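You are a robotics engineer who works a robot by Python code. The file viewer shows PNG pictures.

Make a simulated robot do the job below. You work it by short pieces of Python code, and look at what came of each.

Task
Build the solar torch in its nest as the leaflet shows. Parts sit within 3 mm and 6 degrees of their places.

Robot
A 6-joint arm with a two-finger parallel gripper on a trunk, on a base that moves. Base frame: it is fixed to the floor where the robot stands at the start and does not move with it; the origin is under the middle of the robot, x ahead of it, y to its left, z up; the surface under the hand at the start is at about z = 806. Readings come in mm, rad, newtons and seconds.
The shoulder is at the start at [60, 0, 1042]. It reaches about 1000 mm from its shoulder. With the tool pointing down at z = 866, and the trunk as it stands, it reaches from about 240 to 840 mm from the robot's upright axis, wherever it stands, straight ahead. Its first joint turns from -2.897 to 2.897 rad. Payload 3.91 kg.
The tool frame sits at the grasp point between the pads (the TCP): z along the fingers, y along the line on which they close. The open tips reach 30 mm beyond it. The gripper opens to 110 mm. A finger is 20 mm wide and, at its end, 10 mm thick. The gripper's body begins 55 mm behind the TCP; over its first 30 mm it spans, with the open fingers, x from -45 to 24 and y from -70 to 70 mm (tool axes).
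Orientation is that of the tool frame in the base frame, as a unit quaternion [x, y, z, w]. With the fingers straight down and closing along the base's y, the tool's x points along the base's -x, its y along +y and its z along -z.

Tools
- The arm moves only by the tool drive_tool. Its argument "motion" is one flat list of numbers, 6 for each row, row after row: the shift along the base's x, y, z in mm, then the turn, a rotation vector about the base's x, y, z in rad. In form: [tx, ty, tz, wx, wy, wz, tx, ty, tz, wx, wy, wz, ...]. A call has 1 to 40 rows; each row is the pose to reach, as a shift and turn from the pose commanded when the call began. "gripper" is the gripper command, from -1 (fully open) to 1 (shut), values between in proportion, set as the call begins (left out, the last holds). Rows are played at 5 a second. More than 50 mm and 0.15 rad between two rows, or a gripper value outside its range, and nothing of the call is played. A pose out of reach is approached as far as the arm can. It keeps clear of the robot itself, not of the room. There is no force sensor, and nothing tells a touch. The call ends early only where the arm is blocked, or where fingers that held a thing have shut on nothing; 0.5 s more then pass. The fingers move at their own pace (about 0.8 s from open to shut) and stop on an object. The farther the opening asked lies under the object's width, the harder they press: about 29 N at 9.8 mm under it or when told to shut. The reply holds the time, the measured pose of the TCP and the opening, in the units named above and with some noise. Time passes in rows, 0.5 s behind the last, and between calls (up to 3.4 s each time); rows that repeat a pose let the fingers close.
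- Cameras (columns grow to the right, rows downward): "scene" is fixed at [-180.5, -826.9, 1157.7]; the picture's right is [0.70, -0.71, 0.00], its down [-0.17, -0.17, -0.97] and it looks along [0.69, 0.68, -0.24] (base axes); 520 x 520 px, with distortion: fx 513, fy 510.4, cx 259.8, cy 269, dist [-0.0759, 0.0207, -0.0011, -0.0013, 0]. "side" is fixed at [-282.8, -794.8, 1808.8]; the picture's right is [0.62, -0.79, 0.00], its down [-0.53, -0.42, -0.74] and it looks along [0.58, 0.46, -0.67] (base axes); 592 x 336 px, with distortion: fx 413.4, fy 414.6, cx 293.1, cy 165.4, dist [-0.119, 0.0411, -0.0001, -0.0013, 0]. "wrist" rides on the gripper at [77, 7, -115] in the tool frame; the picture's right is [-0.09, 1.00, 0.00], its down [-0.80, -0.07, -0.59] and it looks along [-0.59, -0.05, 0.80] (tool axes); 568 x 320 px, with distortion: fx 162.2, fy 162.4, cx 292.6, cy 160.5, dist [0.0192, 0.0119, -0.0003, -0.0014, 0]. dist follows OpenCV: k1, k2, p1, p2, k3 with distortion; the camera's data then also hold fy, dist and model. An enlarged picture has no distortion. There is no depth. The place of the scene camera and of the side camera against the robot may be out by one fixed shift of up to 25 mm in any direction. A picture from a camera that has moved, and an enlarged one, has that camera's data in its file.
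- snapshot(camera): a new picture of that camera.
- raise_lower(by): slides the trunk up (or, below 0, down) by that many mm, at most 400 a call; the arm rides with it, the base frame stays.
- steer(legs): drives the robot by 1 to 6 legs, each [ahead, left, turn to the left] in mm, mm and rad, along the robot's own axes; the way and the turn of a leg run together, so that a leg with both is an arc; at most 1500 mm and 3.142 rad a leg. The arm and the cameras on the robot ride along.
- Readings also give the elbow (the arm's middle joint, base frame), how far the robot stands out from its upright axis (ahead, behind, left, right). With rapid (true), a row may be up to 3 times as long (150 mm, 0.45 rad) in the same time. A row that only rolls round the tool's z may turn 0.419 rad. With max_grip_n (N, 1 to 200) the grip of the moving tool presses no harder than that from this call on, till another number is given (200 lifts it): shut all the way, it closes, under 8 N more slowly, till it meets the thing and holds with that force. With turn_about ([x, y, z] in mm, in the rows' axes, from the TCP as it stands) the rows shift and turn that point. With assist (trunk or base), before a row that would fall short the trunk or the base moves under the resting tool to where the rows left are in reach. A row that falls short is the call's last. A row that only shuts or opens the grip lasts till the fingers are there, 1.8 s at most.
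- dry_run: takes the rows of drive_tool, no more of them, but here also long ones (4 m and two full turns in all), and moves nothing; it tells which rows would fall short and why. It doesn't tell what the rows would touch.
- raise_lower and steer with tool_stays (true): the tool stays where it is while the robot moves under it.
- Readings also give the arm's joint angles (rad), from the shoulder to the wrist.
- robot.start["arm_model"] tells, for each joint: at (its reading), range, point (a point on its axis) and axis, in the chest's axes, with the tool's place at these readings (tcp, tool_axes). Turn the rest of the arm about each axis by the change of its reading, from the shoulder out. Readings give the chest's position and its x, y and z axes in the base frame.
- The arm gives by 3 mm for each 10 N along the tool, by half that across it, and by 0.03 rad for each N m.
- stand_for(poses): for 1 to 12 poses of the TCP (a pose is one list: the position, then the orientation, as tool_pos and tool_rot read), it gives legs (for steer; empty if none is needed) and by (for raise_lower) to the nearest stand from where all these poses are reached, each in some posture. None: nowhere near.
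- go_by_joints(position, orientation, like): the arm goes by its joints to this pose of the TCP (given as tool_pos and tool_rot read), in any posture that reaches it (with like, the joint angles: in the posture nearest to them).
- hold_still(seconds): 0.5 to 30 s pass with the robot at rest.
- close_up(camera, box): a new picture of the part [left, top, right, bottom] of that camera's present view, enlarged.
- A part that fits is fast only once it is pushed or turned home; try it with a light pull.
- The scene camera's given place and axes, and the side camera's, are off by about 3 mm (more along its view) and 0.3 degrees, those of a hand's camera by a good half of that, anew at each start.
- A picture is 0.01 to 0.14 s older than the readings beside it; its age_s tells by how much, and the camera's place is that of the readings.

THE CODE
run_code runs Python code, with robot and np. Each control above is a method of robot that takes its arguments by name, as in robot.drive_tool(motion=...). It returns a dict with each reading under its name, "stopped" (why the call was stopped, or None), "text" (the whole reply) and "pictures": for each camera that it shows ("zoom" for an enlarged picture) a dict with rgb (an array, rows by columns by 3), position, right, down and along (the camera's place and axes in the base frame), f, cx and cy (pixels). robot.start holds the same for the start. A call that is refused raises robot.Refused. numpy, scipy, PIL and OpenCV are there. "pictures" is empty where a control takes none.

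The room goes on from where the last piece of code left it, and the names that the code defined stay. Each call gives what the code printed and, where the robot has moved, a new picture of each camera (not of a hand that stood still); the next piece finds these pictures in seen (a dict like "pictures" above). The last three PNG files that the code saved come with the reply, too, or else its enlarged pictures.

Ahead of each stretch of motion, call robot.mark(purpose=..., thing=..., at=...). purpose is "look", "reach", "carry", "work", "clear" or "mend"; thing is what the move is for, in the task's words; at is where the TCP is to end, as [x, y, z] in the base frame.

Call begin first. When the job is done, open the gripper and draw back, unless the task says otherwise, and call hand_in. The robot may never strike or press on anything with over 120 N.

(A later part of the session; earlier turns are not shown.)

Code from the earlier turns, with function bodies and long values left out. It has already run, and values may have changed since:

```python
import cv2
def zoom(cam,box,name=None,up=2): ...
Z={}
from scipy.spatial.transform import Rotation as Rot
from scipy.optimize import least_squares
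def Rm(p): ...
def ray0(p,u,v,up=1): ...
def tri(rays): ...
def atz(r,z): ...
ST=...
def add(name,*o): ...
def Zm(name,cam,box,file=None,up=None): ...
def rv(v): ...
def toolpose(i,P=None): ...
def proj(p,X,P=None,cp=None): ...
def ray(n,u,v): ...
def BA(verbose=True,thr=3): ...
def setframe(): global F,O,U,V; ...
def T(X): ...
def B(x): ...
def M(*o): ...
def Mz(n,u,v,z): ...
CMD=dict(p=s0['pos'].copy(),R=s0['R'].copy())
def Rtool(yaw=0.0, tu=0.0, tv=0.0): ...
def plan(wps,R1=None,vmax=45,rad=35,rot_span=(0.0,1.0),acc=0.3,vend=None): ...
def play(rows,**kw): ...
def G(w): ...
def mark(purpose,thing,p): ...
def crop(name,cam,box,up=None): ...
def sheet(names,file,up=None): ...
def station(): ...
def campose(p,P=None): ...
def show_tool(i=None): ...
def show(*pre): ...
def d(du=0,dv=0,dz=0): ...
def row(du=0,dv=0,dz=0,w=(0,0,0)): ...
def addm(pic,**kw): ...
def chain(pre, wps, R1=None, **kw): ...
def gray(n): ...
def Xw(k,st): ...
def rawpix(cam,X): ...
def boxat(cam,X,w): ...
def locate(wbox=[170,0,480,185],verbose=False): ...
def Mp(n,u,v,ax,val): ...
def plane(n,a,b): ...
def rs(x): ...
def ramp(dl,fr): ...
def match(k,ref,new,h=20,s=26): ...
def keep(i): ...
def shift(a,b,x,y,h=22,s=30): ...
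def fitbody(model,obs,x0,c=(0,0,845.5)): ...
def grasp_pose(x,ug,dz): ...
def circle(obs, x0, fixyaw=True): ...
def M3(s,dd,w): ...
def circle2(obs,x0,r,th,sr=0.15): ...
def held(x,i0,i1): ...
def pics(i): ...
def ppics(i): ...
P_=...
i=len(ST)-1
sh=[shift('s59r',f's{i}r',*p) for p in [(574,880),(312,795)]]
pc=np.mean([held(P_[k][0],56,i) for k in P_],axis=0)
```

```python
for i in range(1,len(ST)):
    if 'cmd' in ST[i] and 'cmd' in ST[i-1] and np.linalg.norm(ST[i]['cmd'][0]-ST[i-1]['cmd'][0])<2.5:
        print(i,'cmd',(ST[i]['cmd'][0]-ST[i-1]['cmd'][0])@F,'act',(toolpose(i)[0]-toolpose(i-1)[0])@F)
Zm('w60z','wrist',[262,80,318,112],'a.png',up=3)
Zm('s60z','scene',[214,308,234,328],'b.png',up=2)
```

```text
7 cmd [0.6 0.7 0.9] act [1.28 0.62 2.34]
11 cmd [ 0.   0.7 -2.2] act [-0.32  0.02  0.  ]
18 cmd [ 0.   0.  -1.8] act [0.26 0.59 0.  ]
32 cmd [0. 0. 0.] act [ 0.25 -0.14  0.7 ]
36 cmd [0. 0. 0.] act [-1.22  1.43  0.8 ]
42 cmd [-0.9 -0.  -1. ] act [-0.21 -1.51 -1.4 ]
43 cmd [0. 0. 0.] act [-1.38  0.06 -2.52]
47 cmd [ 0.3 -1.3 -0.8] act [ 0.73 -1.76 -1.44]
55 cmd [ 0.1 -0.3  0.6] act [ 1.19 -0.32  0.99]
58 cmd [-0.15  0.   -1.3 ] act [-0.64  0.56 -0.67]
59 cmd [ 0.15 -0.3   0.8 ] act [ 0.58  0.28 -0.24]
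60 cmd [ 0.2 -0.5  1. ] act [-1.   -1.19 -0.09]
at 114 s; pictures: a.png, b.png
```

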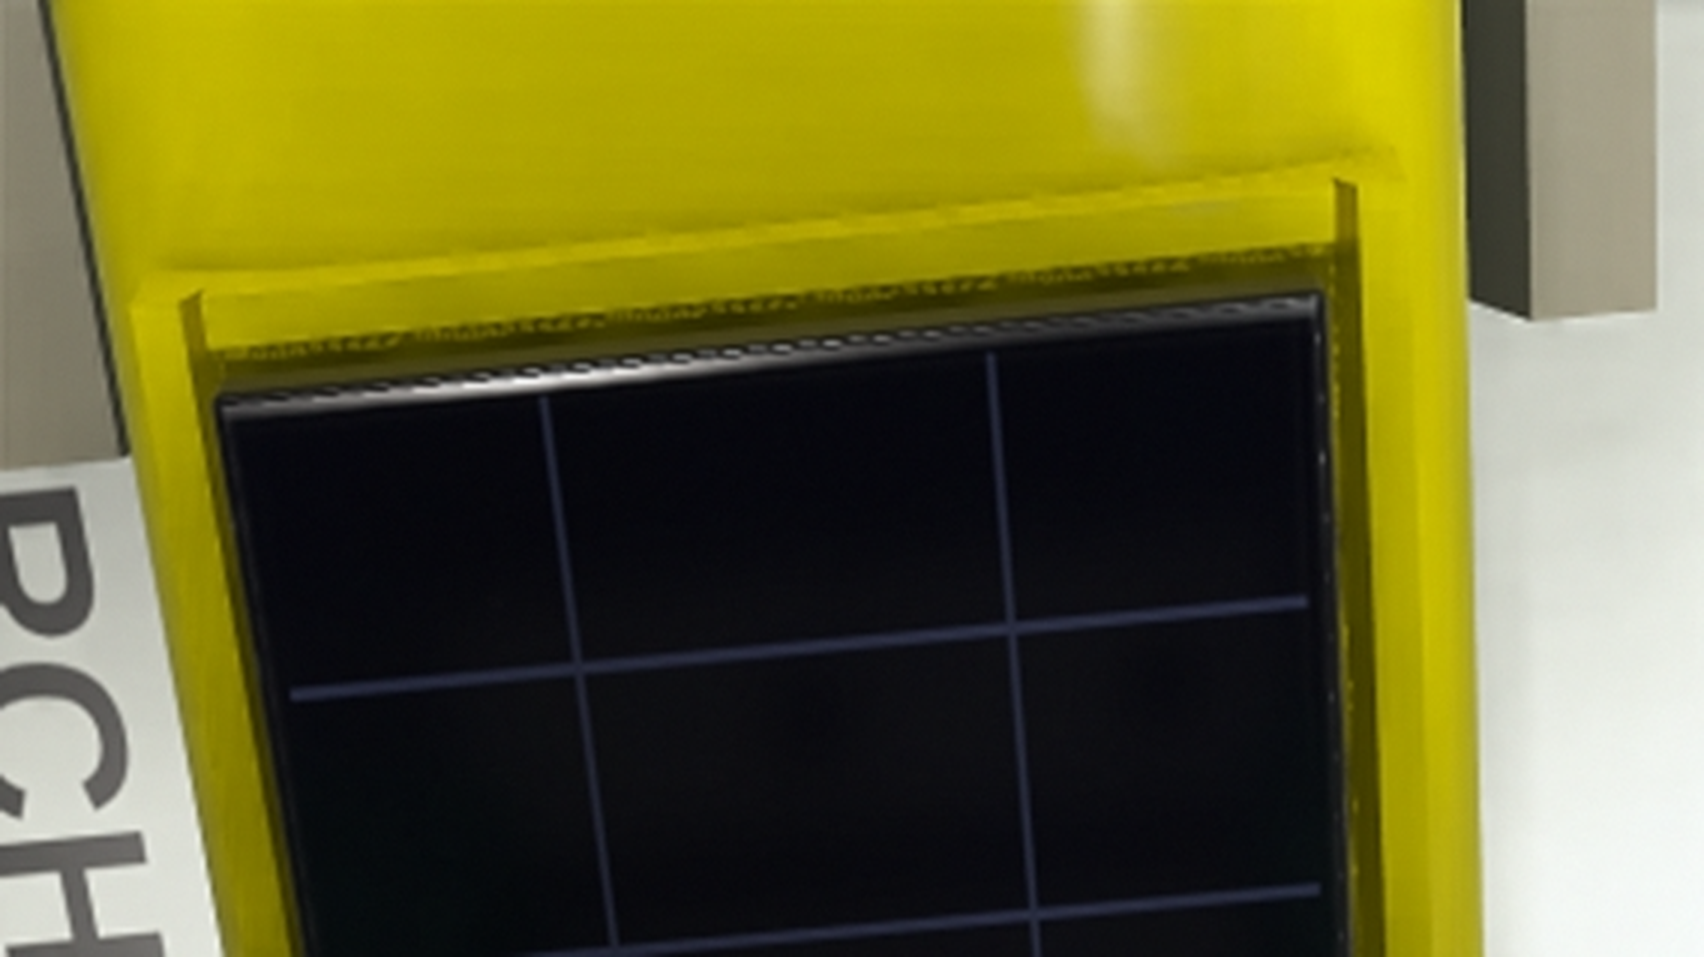

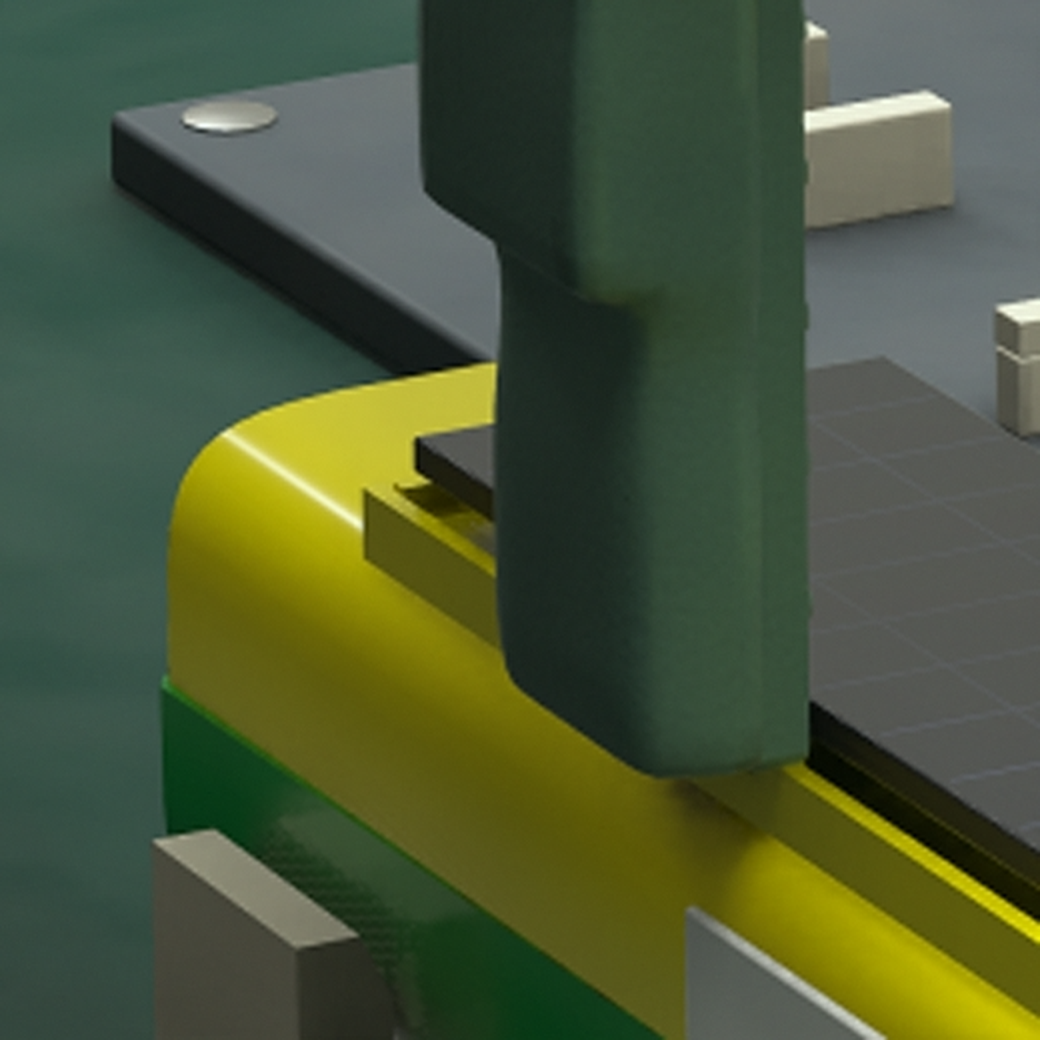

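```python
mark('clear','solar panel',CMD['p'])
r=play([row(0.1,0,-1.0)]*2,gripper=G(35))
station(); locate()
ppics(len(ST)-1)
```

```text
2 rows t 115.1 T [  3.13   0.13 893.9 ] read-cmd [-0.91  0.44  0.9 ] rot [-1.78 -1.41  2.77] open 36.0
station 61
locate: A/w:0.3 D/w:0.3 es1/w:0.4 es2/w:0.9 es3/w:22.0 p1a/w:8.6 p3a/w:1.4 p3b/w:0.6 h1/s:0.6 h2/s:0.6 h3/s:0.6 h1/d:0.4 h2/d:0.4 h3/d:0.7
tool [  3.1    0.02 894.02] minus cmd [-0.95  0.32  1.02] rot vs bench mrad [ 2.1   1.46 -4.78]
at 115 s; pictures: scene, wrist, side, a.png, b.png, c.png
```

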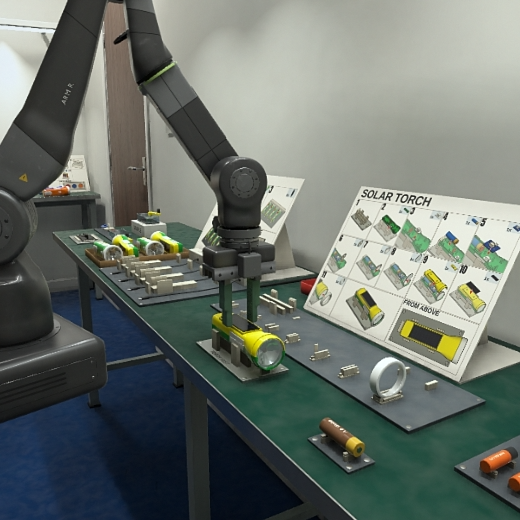

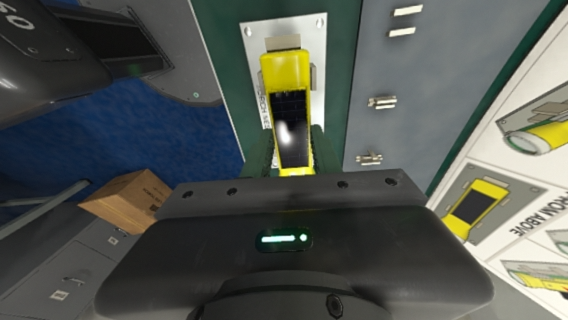

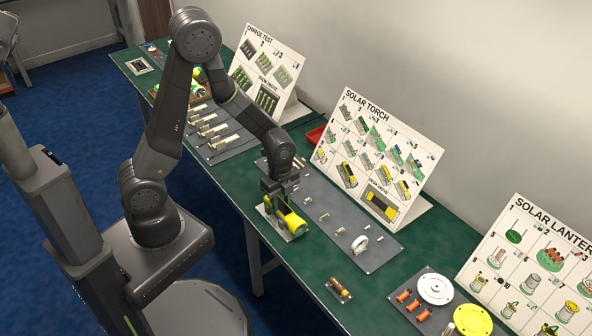

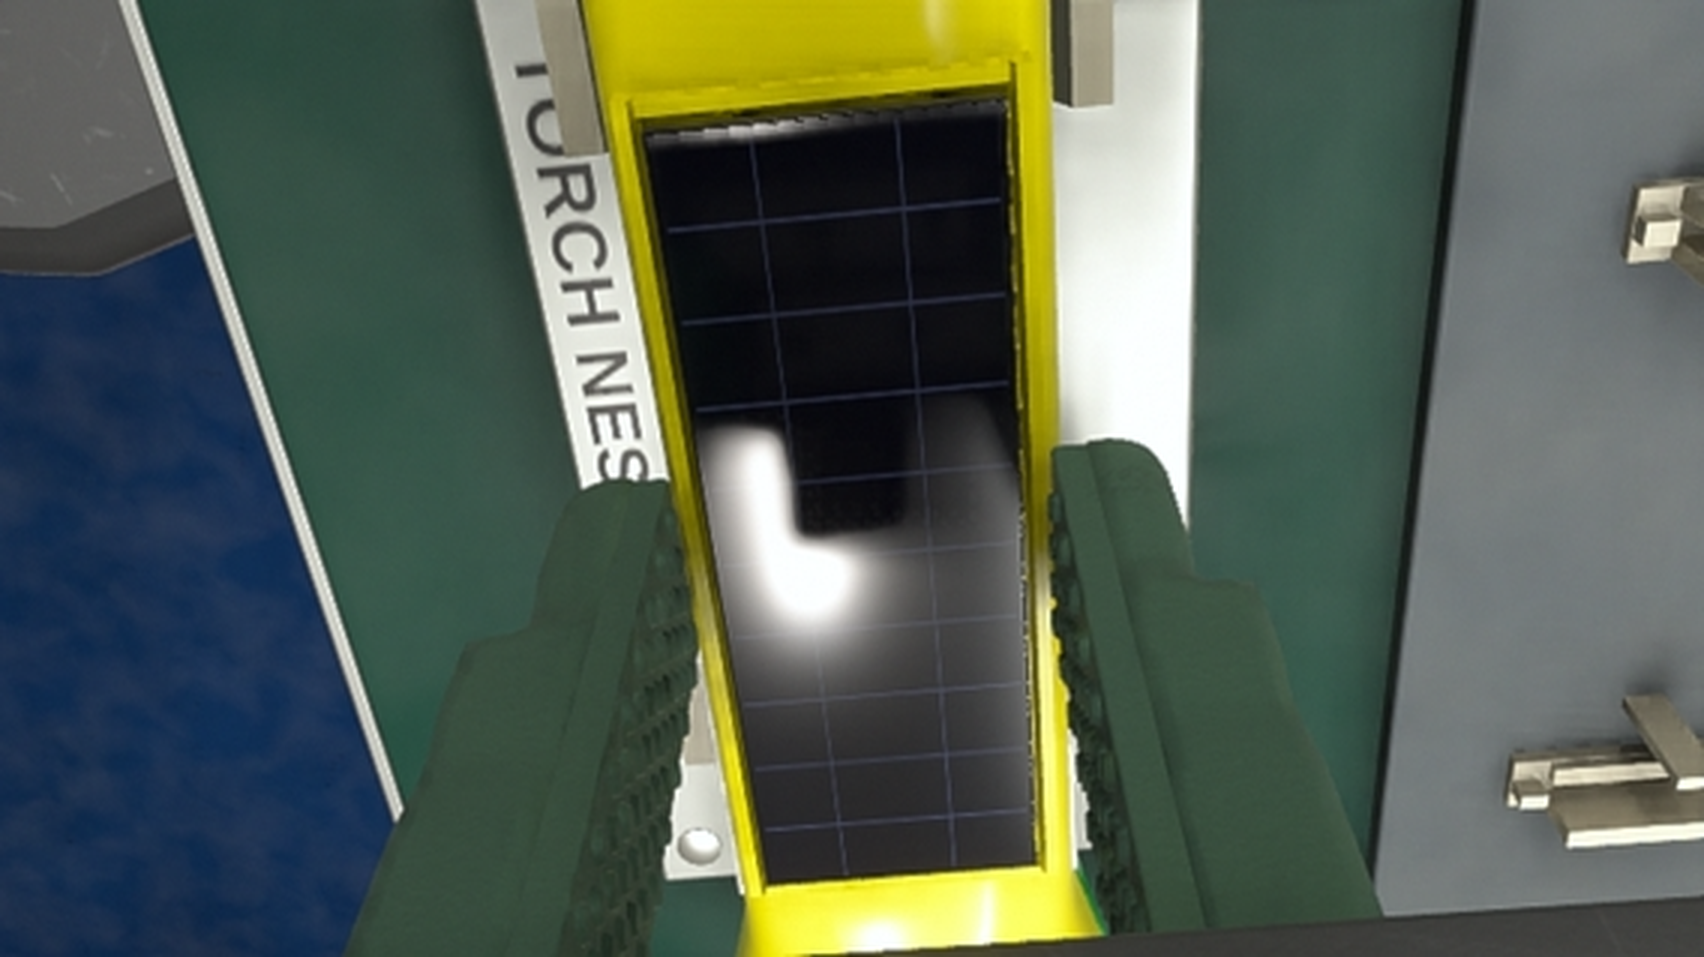

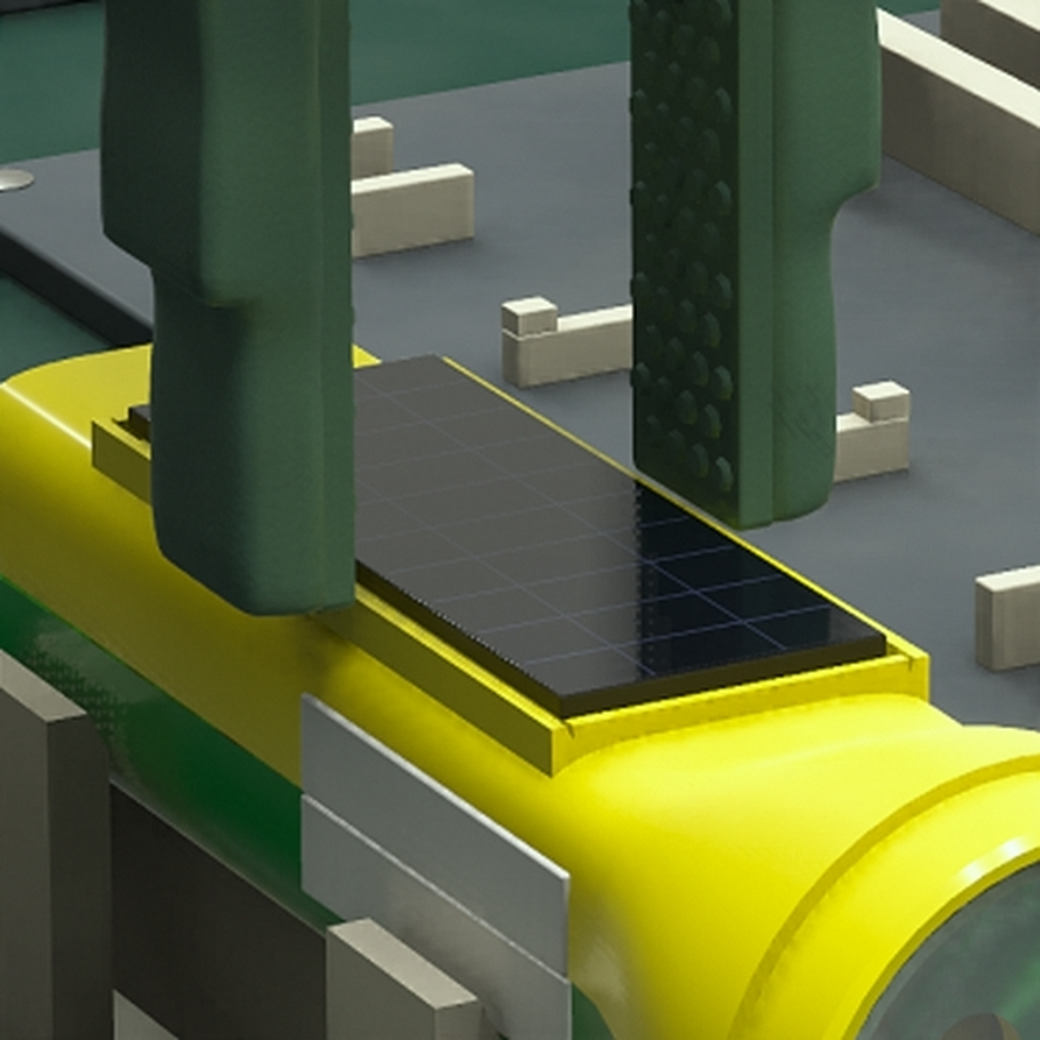

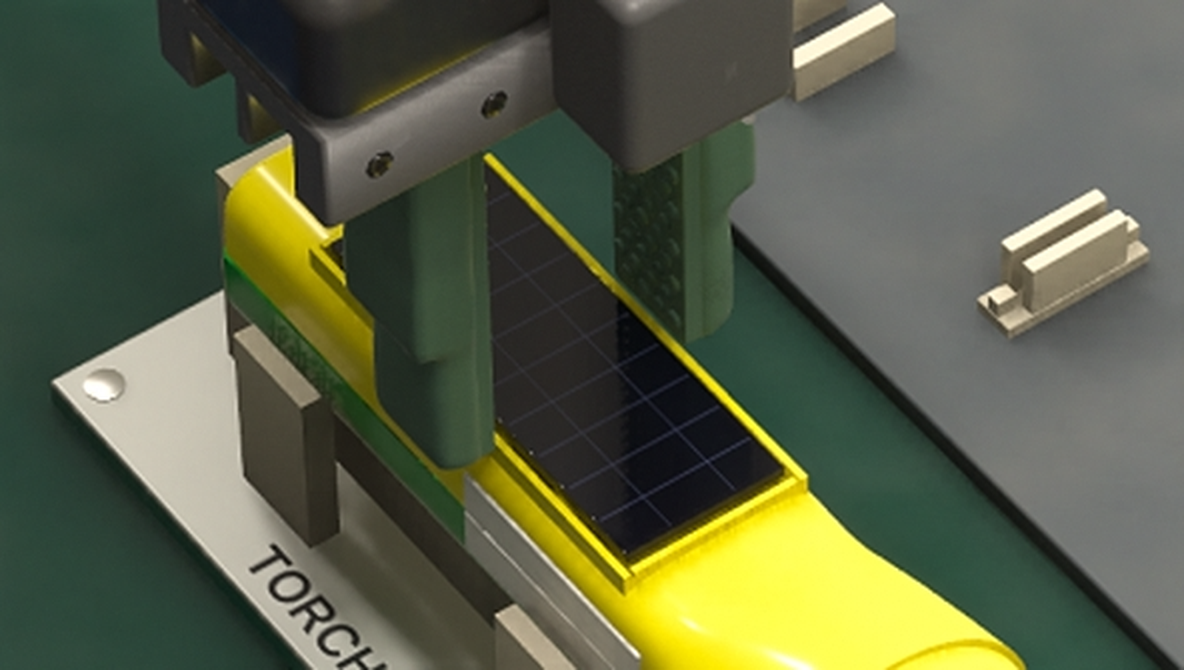

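```python
print('hn',M(('s61r',561,695),('d61r',626,554)),'hf',M(('s61r',886,633),('d61r',785,468)),'tn',M(('s61r',128,407),('w61r',645,135)),'tf',M(('s61r',436,353),('w61r',1004,102)))
print([shift('s60r','s61r',*p,h=12) for p in [(693,570),(512,560),(608,621)]],[shift('d60r','d61r',*p,h=12) for p in [(673,432),(616,462)]])
```

```text
hn (array([ 44.12, -15.52, 865.55]), [0.1, 0.1]) hf (array([ 44.64,  15.12, 865.52]), [0.1, 0.1]) tn (array([-38.64, -15.12, 865.26]), [0.22, 0.22]) tf (array([-38.36,  15.55, 865.3 ]), [0.0, 0.0])
[(4, 20, 0.95), (5, 20, 0.87), (26, 17, 0.93)] [(2, 7, 0.96), (-28, -25, 0.89)]
at 115 s; pictures: none, as the robot has not moved
```

```python
mark('work','solar panel',B([3,0,894.3]))
r=play([row(-0.5,0.2,6)])
r=play([row()],gripper=G(6),max_grip_n=200)
r=play([row(-0.3,0,z) for z in (-2.5,-5,-7.5,-9.5,-11)])
station(); locate()
ppics(len(ST)-1)
```

```text
1 rows t 115.7 T [  1.03  -0.13 899.2 ] read-cmd [-2.51 -0.02  0.2 ] rot [-3.   -3.    2.77] open 35.7
1 rows t 116.5 T [  1.03  -0.13 899.7 ] read-cmd [-2.51 -0.02  0.7 ] rot [-3.   -3.    2.77] open 6.9
5 rows t 117.7 T [  2.25  -0.42 894.4 ] read-cmd [-0.99 -0.32  6.4 ] rot [-0.56  0.17  2.78] open 6.9
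station 62
locate: A/w:0.5 D/w:0.0 es1/w:0.1 es2/w:1.2 es3/w:22.1 b4/w:30.6 p1a/w:8.7 p3a/w:1.9 p3b/w:0.5 p4a/w:1.5 h1/s:0.8 h2/s:0.6 h3/s:0.7 h1/d:0.3 h2/d:0.6 h3/d:0.7
tool [  1.95  -0.09 894.43] minus cmd [-1.29  0.02  6.43] rot vs bench mrad [ 2.08  3.19 -3.79]
at 118 s; pictures: scene, wrist, side, a.png, b.png, c.png
```

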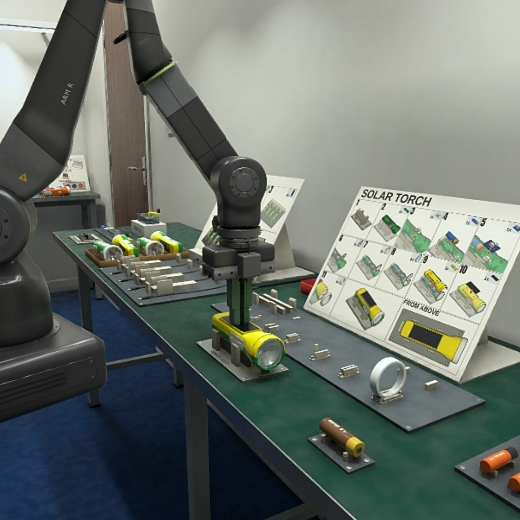

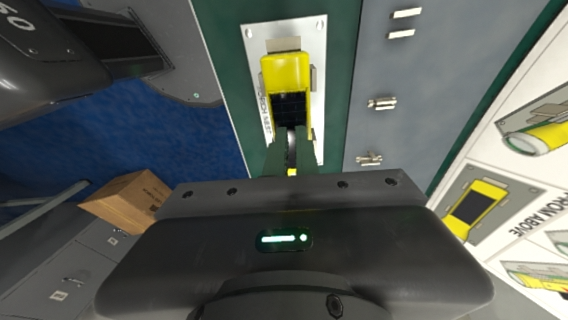

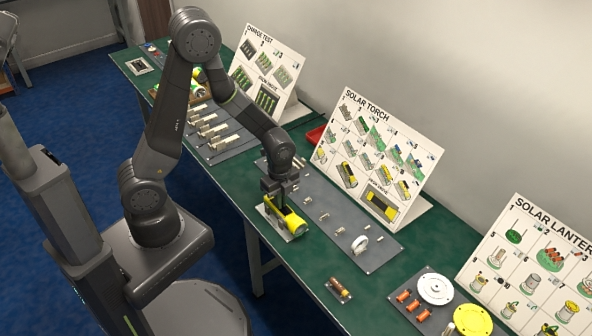

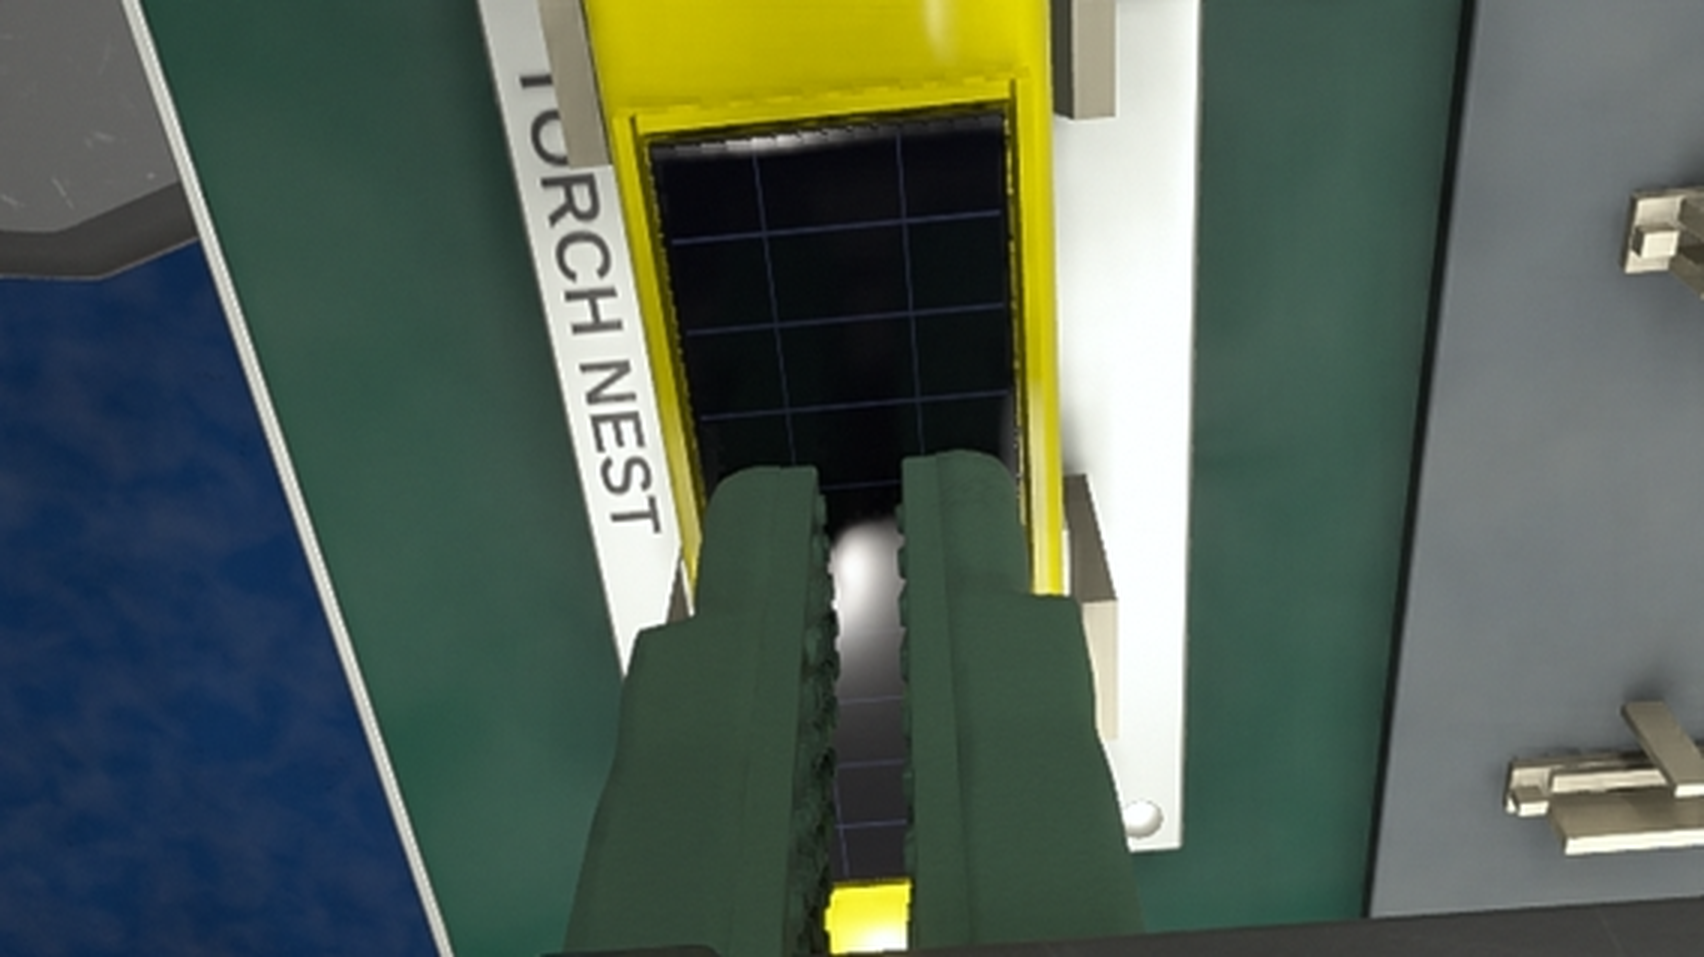

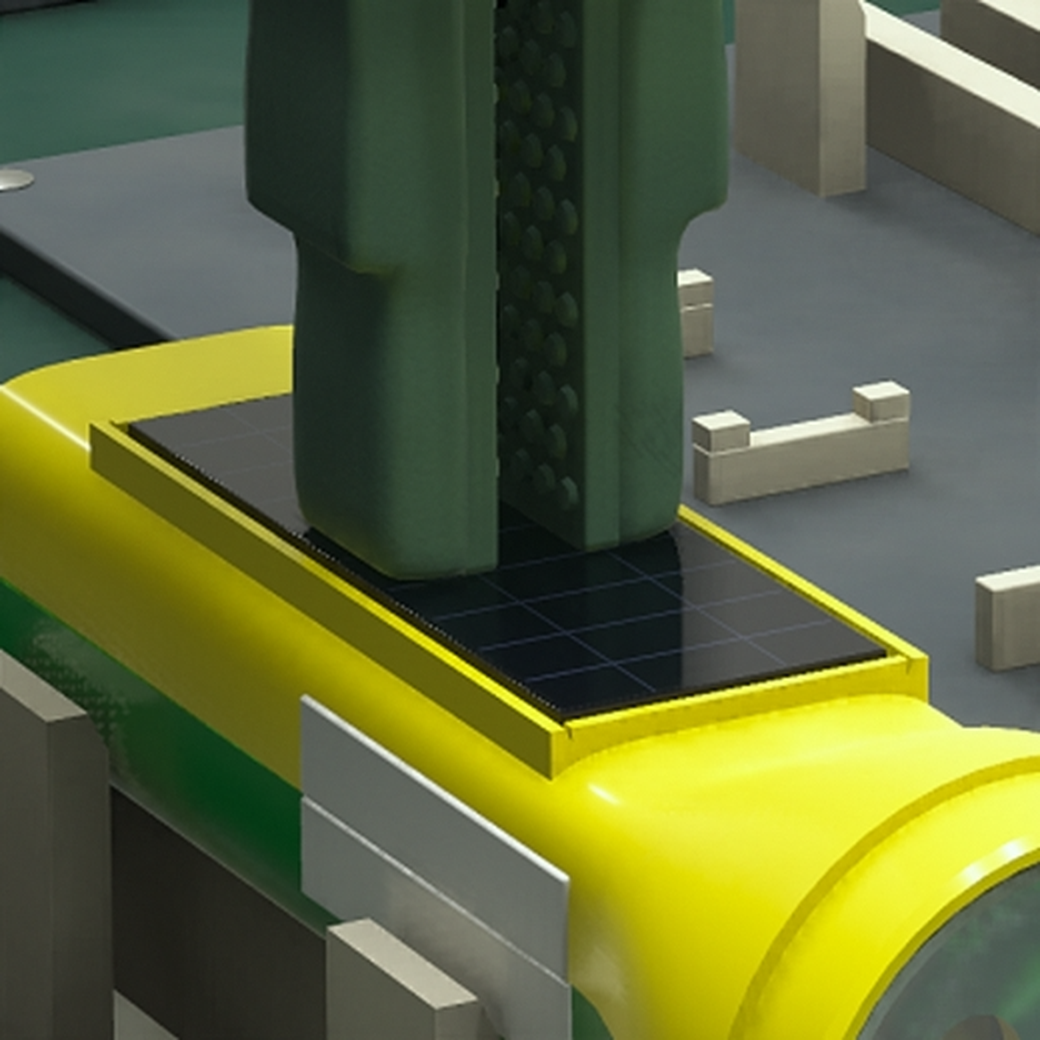

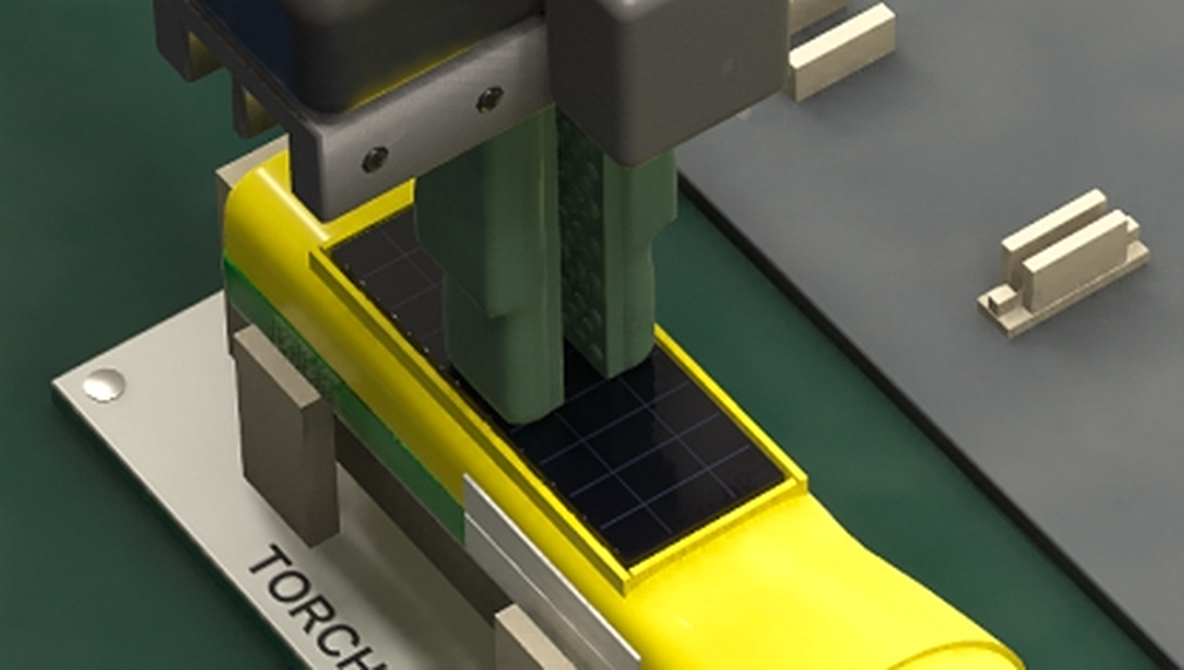

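```python
mark('clear','solar panel',CMD['p']+d(3,2,24))
r=play([row(0,0,4),row(0,0,11),row(3,2,24)])
station()
Zm('s63r','scene',[214,298,268,346],'a.png',up=2)
print([shift('s62r','s63r',*p,h=16,s=12) for p in [(885,655),(563,718),(128,426),(568,880)]])
c=B([242.6,109.6,835]); print(boxat('scene',c,60),boxat('side',c,60))
Zm('s63b','scene',[360,353,416,409],'b.png',up=2)
Zm('d63b','side',[335,231,385,260],'c.png',up=2)
```

```text
3 rows t 118.7 T [  5.18   0.99 913.4 ] read-cmd [-1.06 -0.9   1.4 ] rot [-3.37 -0.19  2.78] open 6.9
station 63
[(2, 1, 0.99), (2, 1, 0.99), (2, 0, 1.0), (2, 1, 0.99)]
[358, 349, 418, 409] [329, 227, 389, 261]
at 119 s; pictures: scene, wrist, side, a.png, b.png, c.png
```

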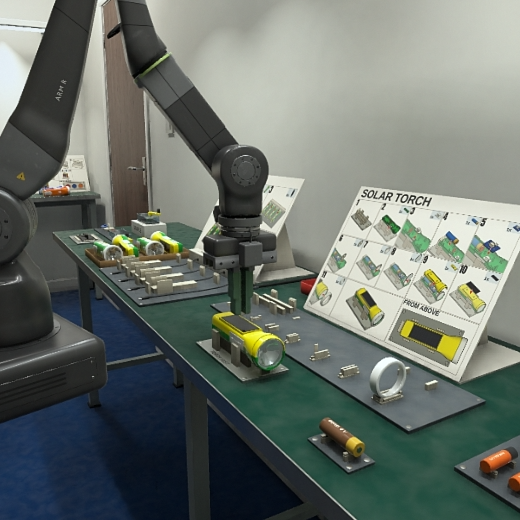

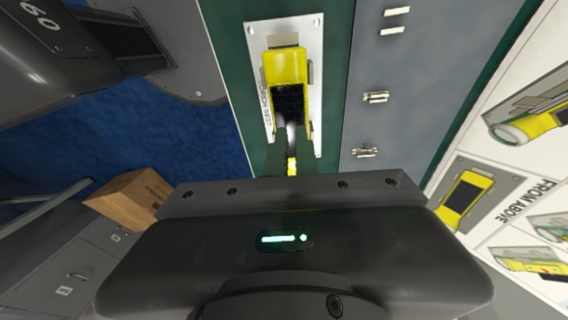

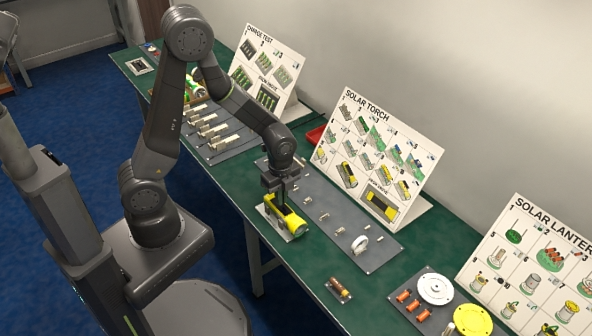

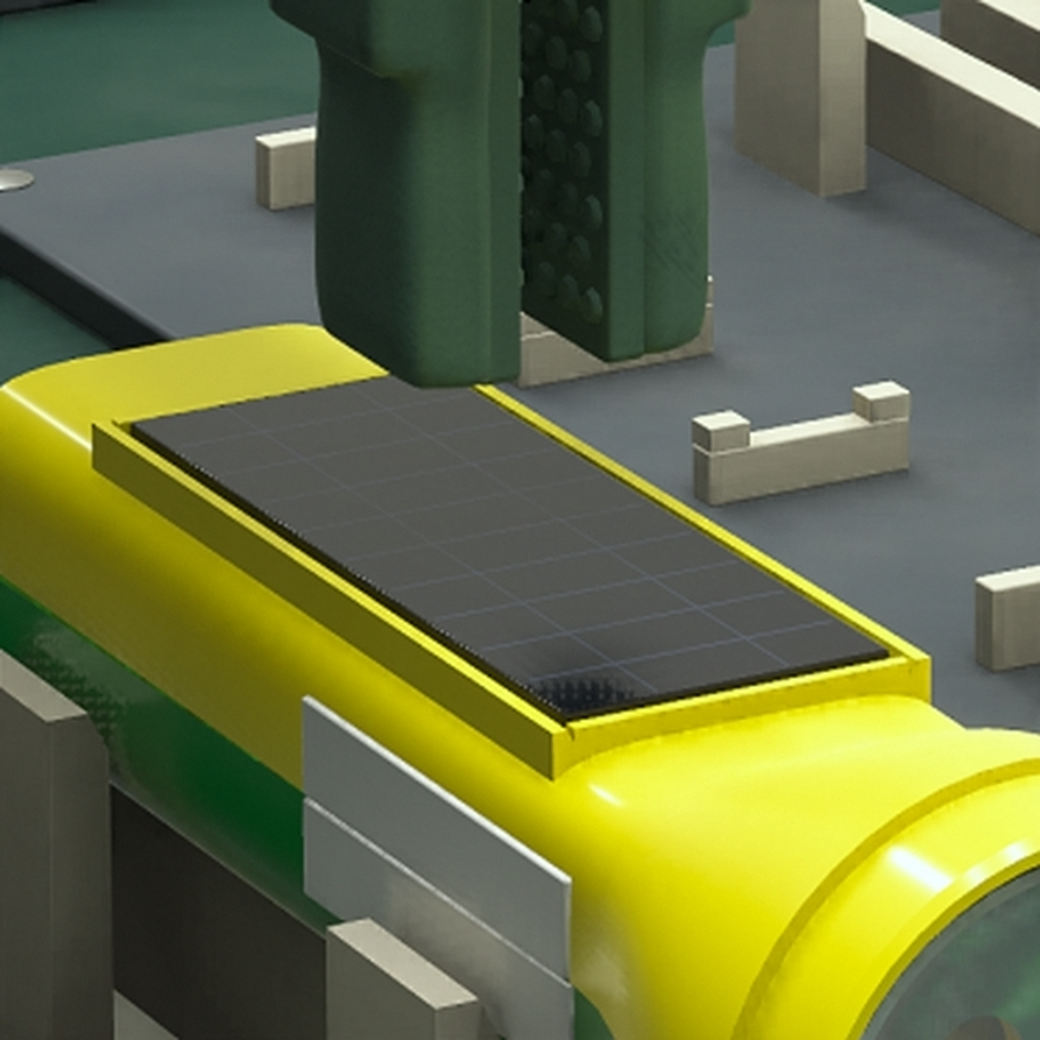

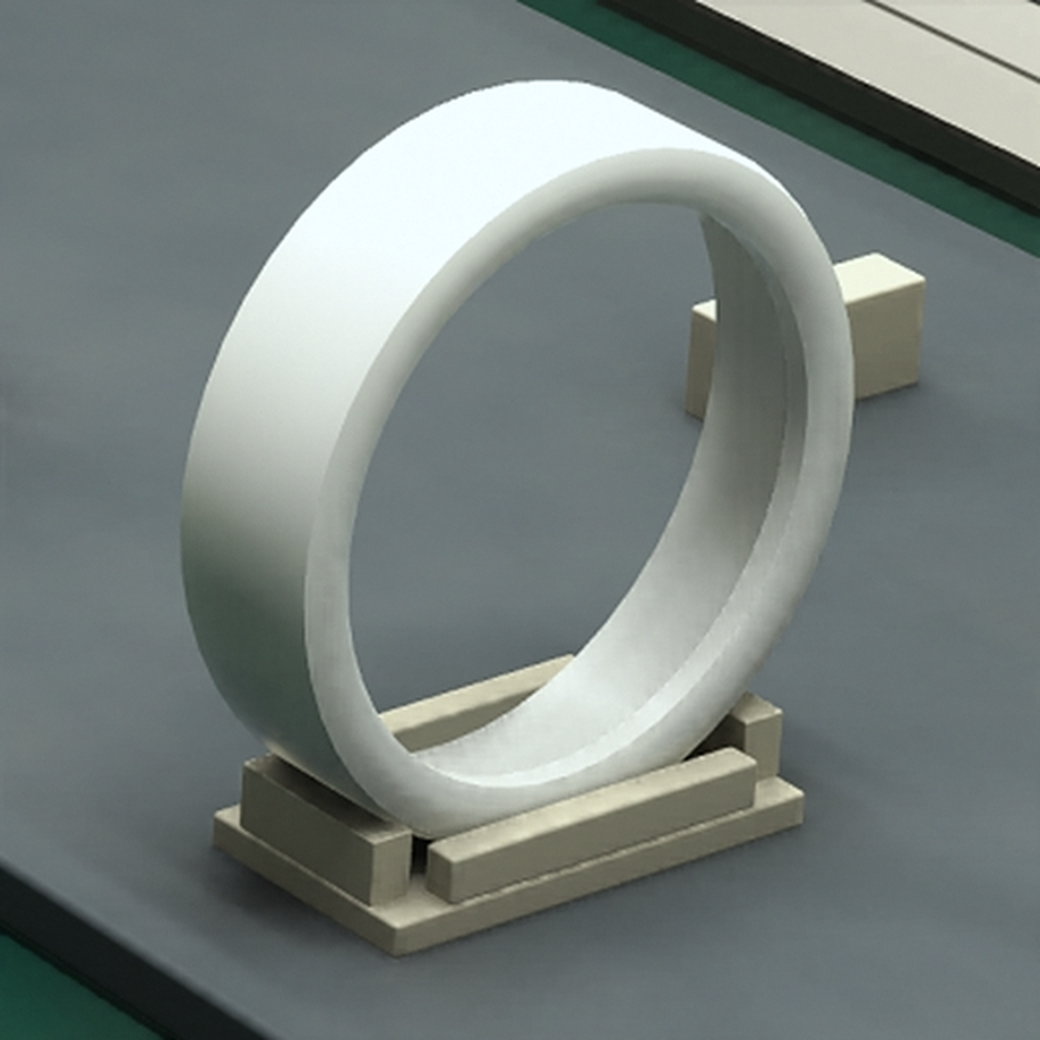

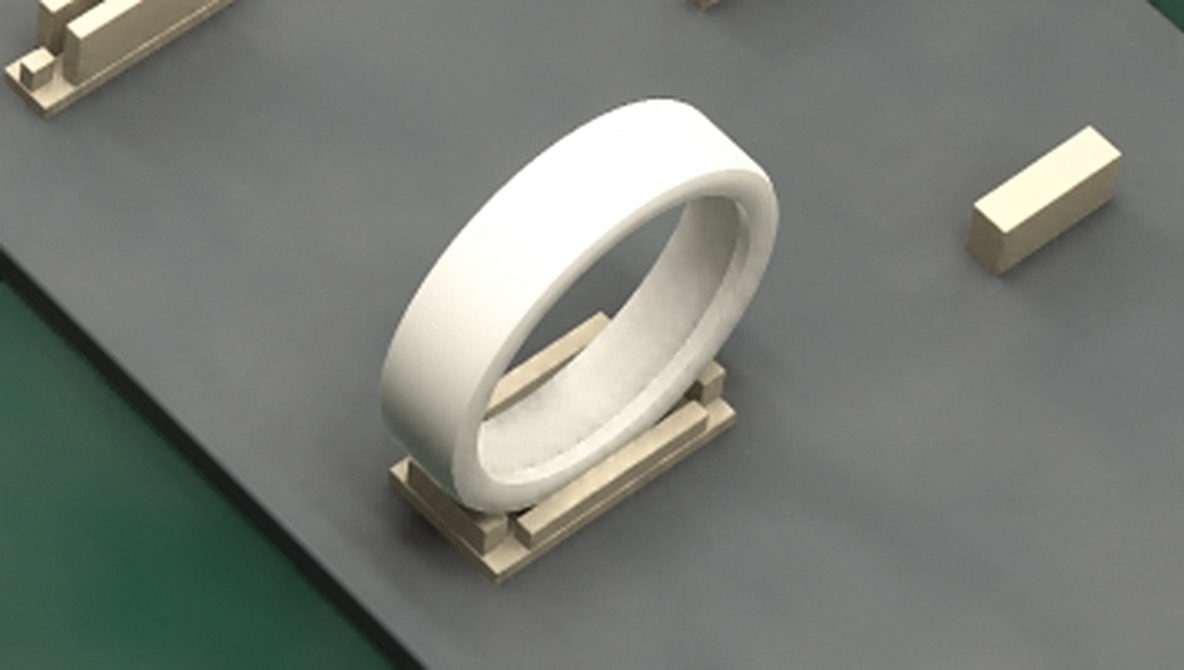

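```python
from scipy.ndimage import map_coordinates, gaussian_filter
from PIL import Image, ImageDraw
def ringpts(x,xo,r,th):
    R=Rot.from_euler('ZY',[x[3],x[4]],degrees=True).as_matrix()
    return np.array([B(x[:3]+R@np.array([xo,r*np.cos(t),r*np.sin(t)])) for t in th])
def ringres(x,xo,r,n,u,v):
    R=Rot.from_euler('ZY',[x[3],x[4]],degrees=True).as_matrix()
    def f(u,v):
        o,dd=ray(n,u,v); o=R.T@(T(o)-x[:3]); dd=R.T@(dd@F); p=o+dd*(xo-o[0])/dd[0]; return np.hypot(p[1],p[2])-r
    f0=f(u,v); g=np.hypot(f(u+1,v)-f0,f(u,v+1)-f0); return f0/g
def snap(x,xo,r,n,u,v,s=5):
    im=Z[n].get('c')
    if im is None:
        a=cv2.resize(np.asarray(Z[n]['rgb']),None,fx=Z[n]['up'],fy=Z[n]['up'],interpolation=cv2.INTER_CUBIC).astype(np.float32); im=Z[n]['c']=cv2.GaussianBlur(a,(0,0),1.2)
    f0=ringres(x,xo,r,n,u,v); nn=np.array([ringres(x,xo,r,n,u+1,v)-f0,ringres(x,xo,r,n,u,v+1)-f0]); nn/=np.linalg.norm(nn); tt=np.array([-nn[1],nn[0]])
    ss=np.arange(-s,s+.01,0.25)
    pr=np.mean([[map_coordinates(im[...,c],[v+ss*nn[1]+k*tt[1],u+ss*nn[0]+k*tt[0]],order=1) for c in range(3)] for k in (-4,-2,0,2,4)],axis=0)
    g=np.linalg.norm(pr[:,4:]-pr[:,:-4],axis=0); j=np.argmax(g); return u+ss[j+2]*nn[0],v+ss[j+2]*nn[1]
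def ringfit(obs,circ,x0,dims=None,free=(),prior=None,sn=True):
    # obs: {(circle,pic):[(u,v)..]}; circ(dims)->{circle:(xo,r)}
    O=[(k,n,u,v) for (k,n),L in obs.items() for u,v in L]; D=dict(dims)
    def res(p):
        D.update(zip(free,p[5:])); C=circ(D)
        e=[ringres(p,*C[k],n,u,v) for k,n,u,v in O]
        return np.r_[e,prior(p)] if prior else np.array(e)
    p=np.r_[x0,[D[k] for k in free]]
    s=least_squares(res,p,loss='soft_l1',f_scale=2)
    if sn:
        C=circ(D); O=[(k,n,*snap(s.x,*C[k],n,u,v)) for k,n,u,v in O]; s=least_squares(res,s.x,loss='soft_l1',f_scale=1)
    for n in Z: Z[n].pop('c',None)
    res(s.x); print('res',np.round(s.fun,1)); print('pose',np.round(s.x[:5],2),{k:round(float(v),2) for k,v in D.items()}); return s.x[:5],D
bz=lambda D:dict(ro=(0,D['Ro']),ri=(0,D['Ri']),fo=(D['W'],D['Rf']),fi=(D['W'],D['Rl']))
obs={('ro','s63b'):[(550,80),(400,127),(300,218),(215,365),(181,540),(205,665)],
('fo','s63b'):[(305,630),(345,410),(440,268),(540,185),(660,148),(800,207),(854,385),(822,560),(750,688),(335,760)],
('fi','s63b'):[(349,590),(385,412),(480,272),(640,202),(770,260),(806,400),(660,720),(490,787),(375,708)],
('ri','s63b'):[(718,290),(690,475),(610,615),(500,717)],
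('ro','d63b'):[(660,98),(560,137),(450,245),(381,400)],
('fo','d63b'):[(778,212),(735,168),(640,205),(520,328),(454,470),(740,325)],
('fi','d63b'):[(520,352),(620,241),(720,194),(750,228),(510,482)],
('ri','d63b'):[(675,230),(622,305),(530,395)]}
xb,BZ=ringfit(obs,bz,[236,109.6,838,0,0],dict(Ro=29,Rf=29,Ri=27,Rl=24,W=14),('Ro','Rf','Ri','Rl','W'))
Zm('s63h','scene',[243,326,291,374],'a.png',up=2)
Zm('d63h','side',[275,210,325,238],'b.png',up=2)
```

```text
res [ 0.4 -0.   0.1 -0.2  0.  -0.4 -0.4 -0.3 -1.1 -1.1 -1.2  1.7  0.6  0.4  1.7  1.1  0.7  2.5 14.   6.2 -2.4 -2.6 -1.6 -0.6  1.  -1.1 -0.2  0.3  0.5  0.5  0.8
  0.2 -2.9  1.3 -0.3 -1.3 -1.  -0.5  0.4 -1.  -0.3  1.2 -2.5 -1.7  0.1  0.1  0.4]
pose [235.38 109.32 836.99   0.03   0.11] {'Ro': 28.64, 'Rf': 28.38, 'Ri': 27.16, 'Rl': 23.81, 'W': 13.45}
at 119 s; pictures: a.png, b.png
```

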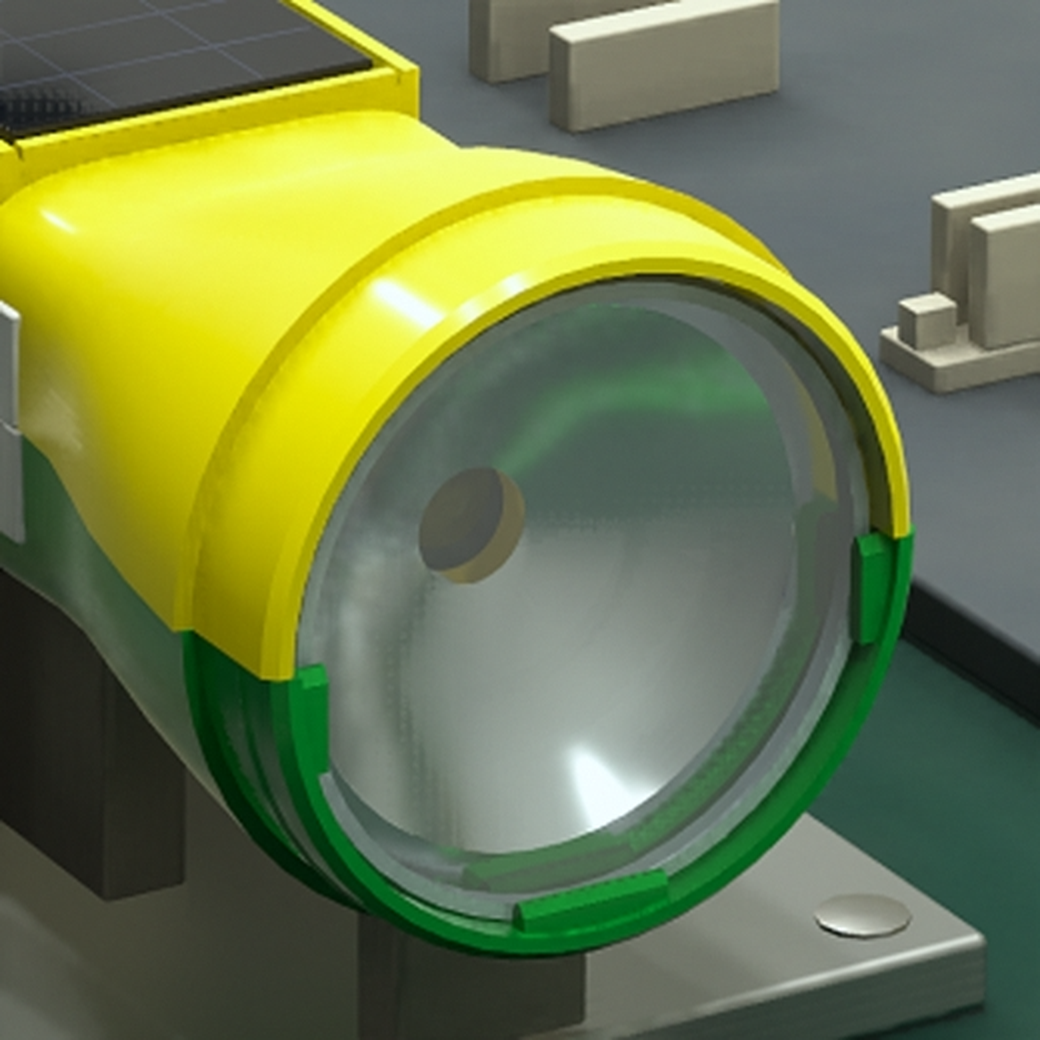

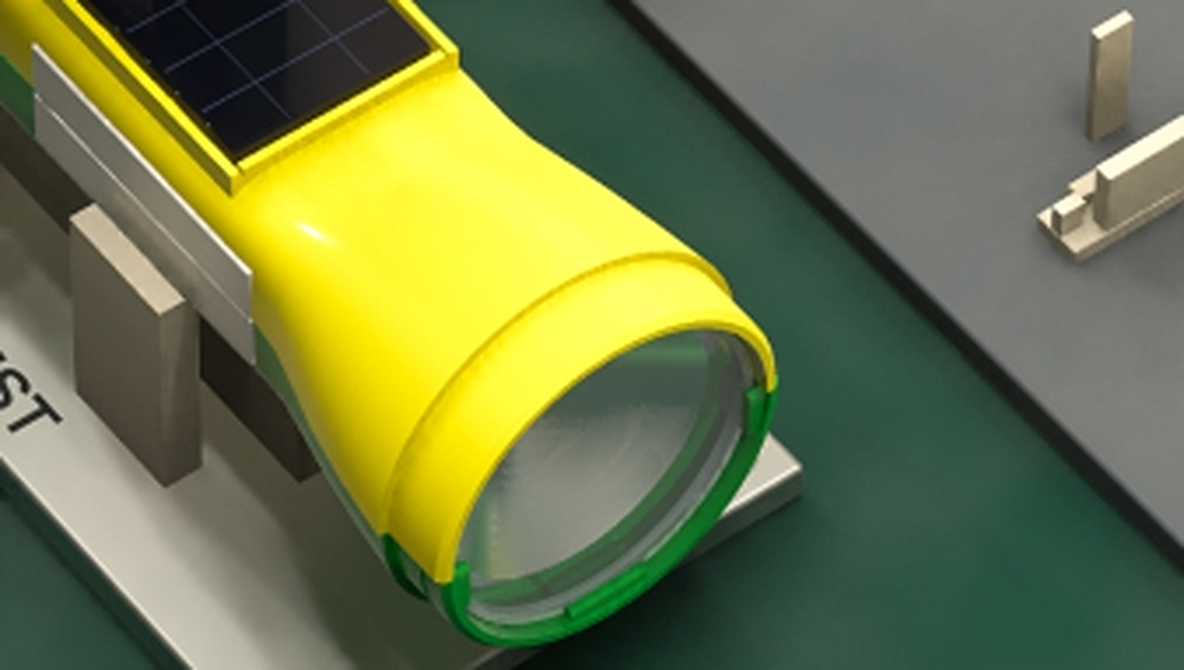

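```python
hd=lambda D:dict(fi=(0,D['Ri']),fo=(-0.5,D['Ro']),st=(-D['L'],D['Rs']))
obs={('fi','s63h'):[(298,620),(330,510),(400,398),(500,320),(650,274),(790,310),(870,405),(893,510)],
('fo','s63h'):[(570,958),(760,868),(870,700),(912,570),(900,440)],
('st','s63h'):[(175,610),(220,440),(330,290),(450,208),(590,175),(720,213),(250,830)],
('fi','d63h'):[(458,550),(500,450),(590,362),(700,328),(755,350)],
('fo','d63h'):[(520,647),(620,615),(720,520),(772,425)],
('st','d63h'):[(400,460),(470,355),(560,286),(660,251),(718,272)]}
xh,HD=ringfit(obs,hd,[102.6,0,845,0,0],dict(Ri=25,Ro=26.5,Rs=28,L=12),('Ri','Ro','Rs','L'),prior=lambda p:p[3:5]/0.2)
tgt=B([247.3,109.3,843.5])
mark('reach','bezel',tgt)
rows=plan([B([120,53,922]),B([247.3,109.3,920]),tgt],Rtool(0.0),vmax=45,rad=[60,24])
print(np.round([T(CMD['p']+x[:3]) for x in rows],1))
r=play(rows,gripper=G(73))
station(); locate()
Zm('w64a','wrist',[205,80,375,176],'a.png',up=3)
Zm('s64b','scene',[356,349,420,413],'b.png',up=2)
Zm('d64b','side',[335,231,385,260],'c.png',up=2)
```

```text
res [ 0.7  0.1 -0.5 -0.6  0.1  0.3 -0.1 -0.8 -0.2  2.8 -0.4  0.3 -1.7  1.6  0.7  0.4  0.2 -0.5 -0.2 -4.6 -1.9  2.2  3.4 -0.3  1.3 -2.3  2.5  0.1  1.9 -1.2 -0.8
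 -0.3  0.1  1.1 -1.8 -1.2]
pose [103.31  -0.08 845.12  -0.36  -0.24] {'Ri': 24.66, 'Ro': 26.62, 'Rs': 28.16, 'L': 10.9}
[[ 17.8   7.1 913. ]
 [ 41.   17.5 915.1]
 [ 75.7  33.1 918.1]
 [114.4  50.4 920.4]
 [153.2  67.7 921.3]
 [192.   84.9 920.9]
 [230.8 102.  919.8]
 [247.3 109.3 892.4]
 [247.3 109.3 865.9]
 [247.3 109.3 849.6]
 [247.3 109.3 843.5]]
11 rows t 122.0 T [246.94 109.96 846.4 ] read-cmd [-0.36  0.66  2.9 ] rot [-4.39  0.84 -2.97] open 73.3
station 64
locate: k1/w:0.6 k4/w:0.9 h1/s:0.4 h2/s:0.4 h3/s:0.9 h2/d:0.5 h3/d:1.9
tool [247.31 109.93 844.22] minus cmd [0.01 0.63 0.72] rot vs bench mrad [-2.58 -5.15 -3.77]
at 122 s; pictures: scene, wrist, side, a.png, b.png, c.png
```

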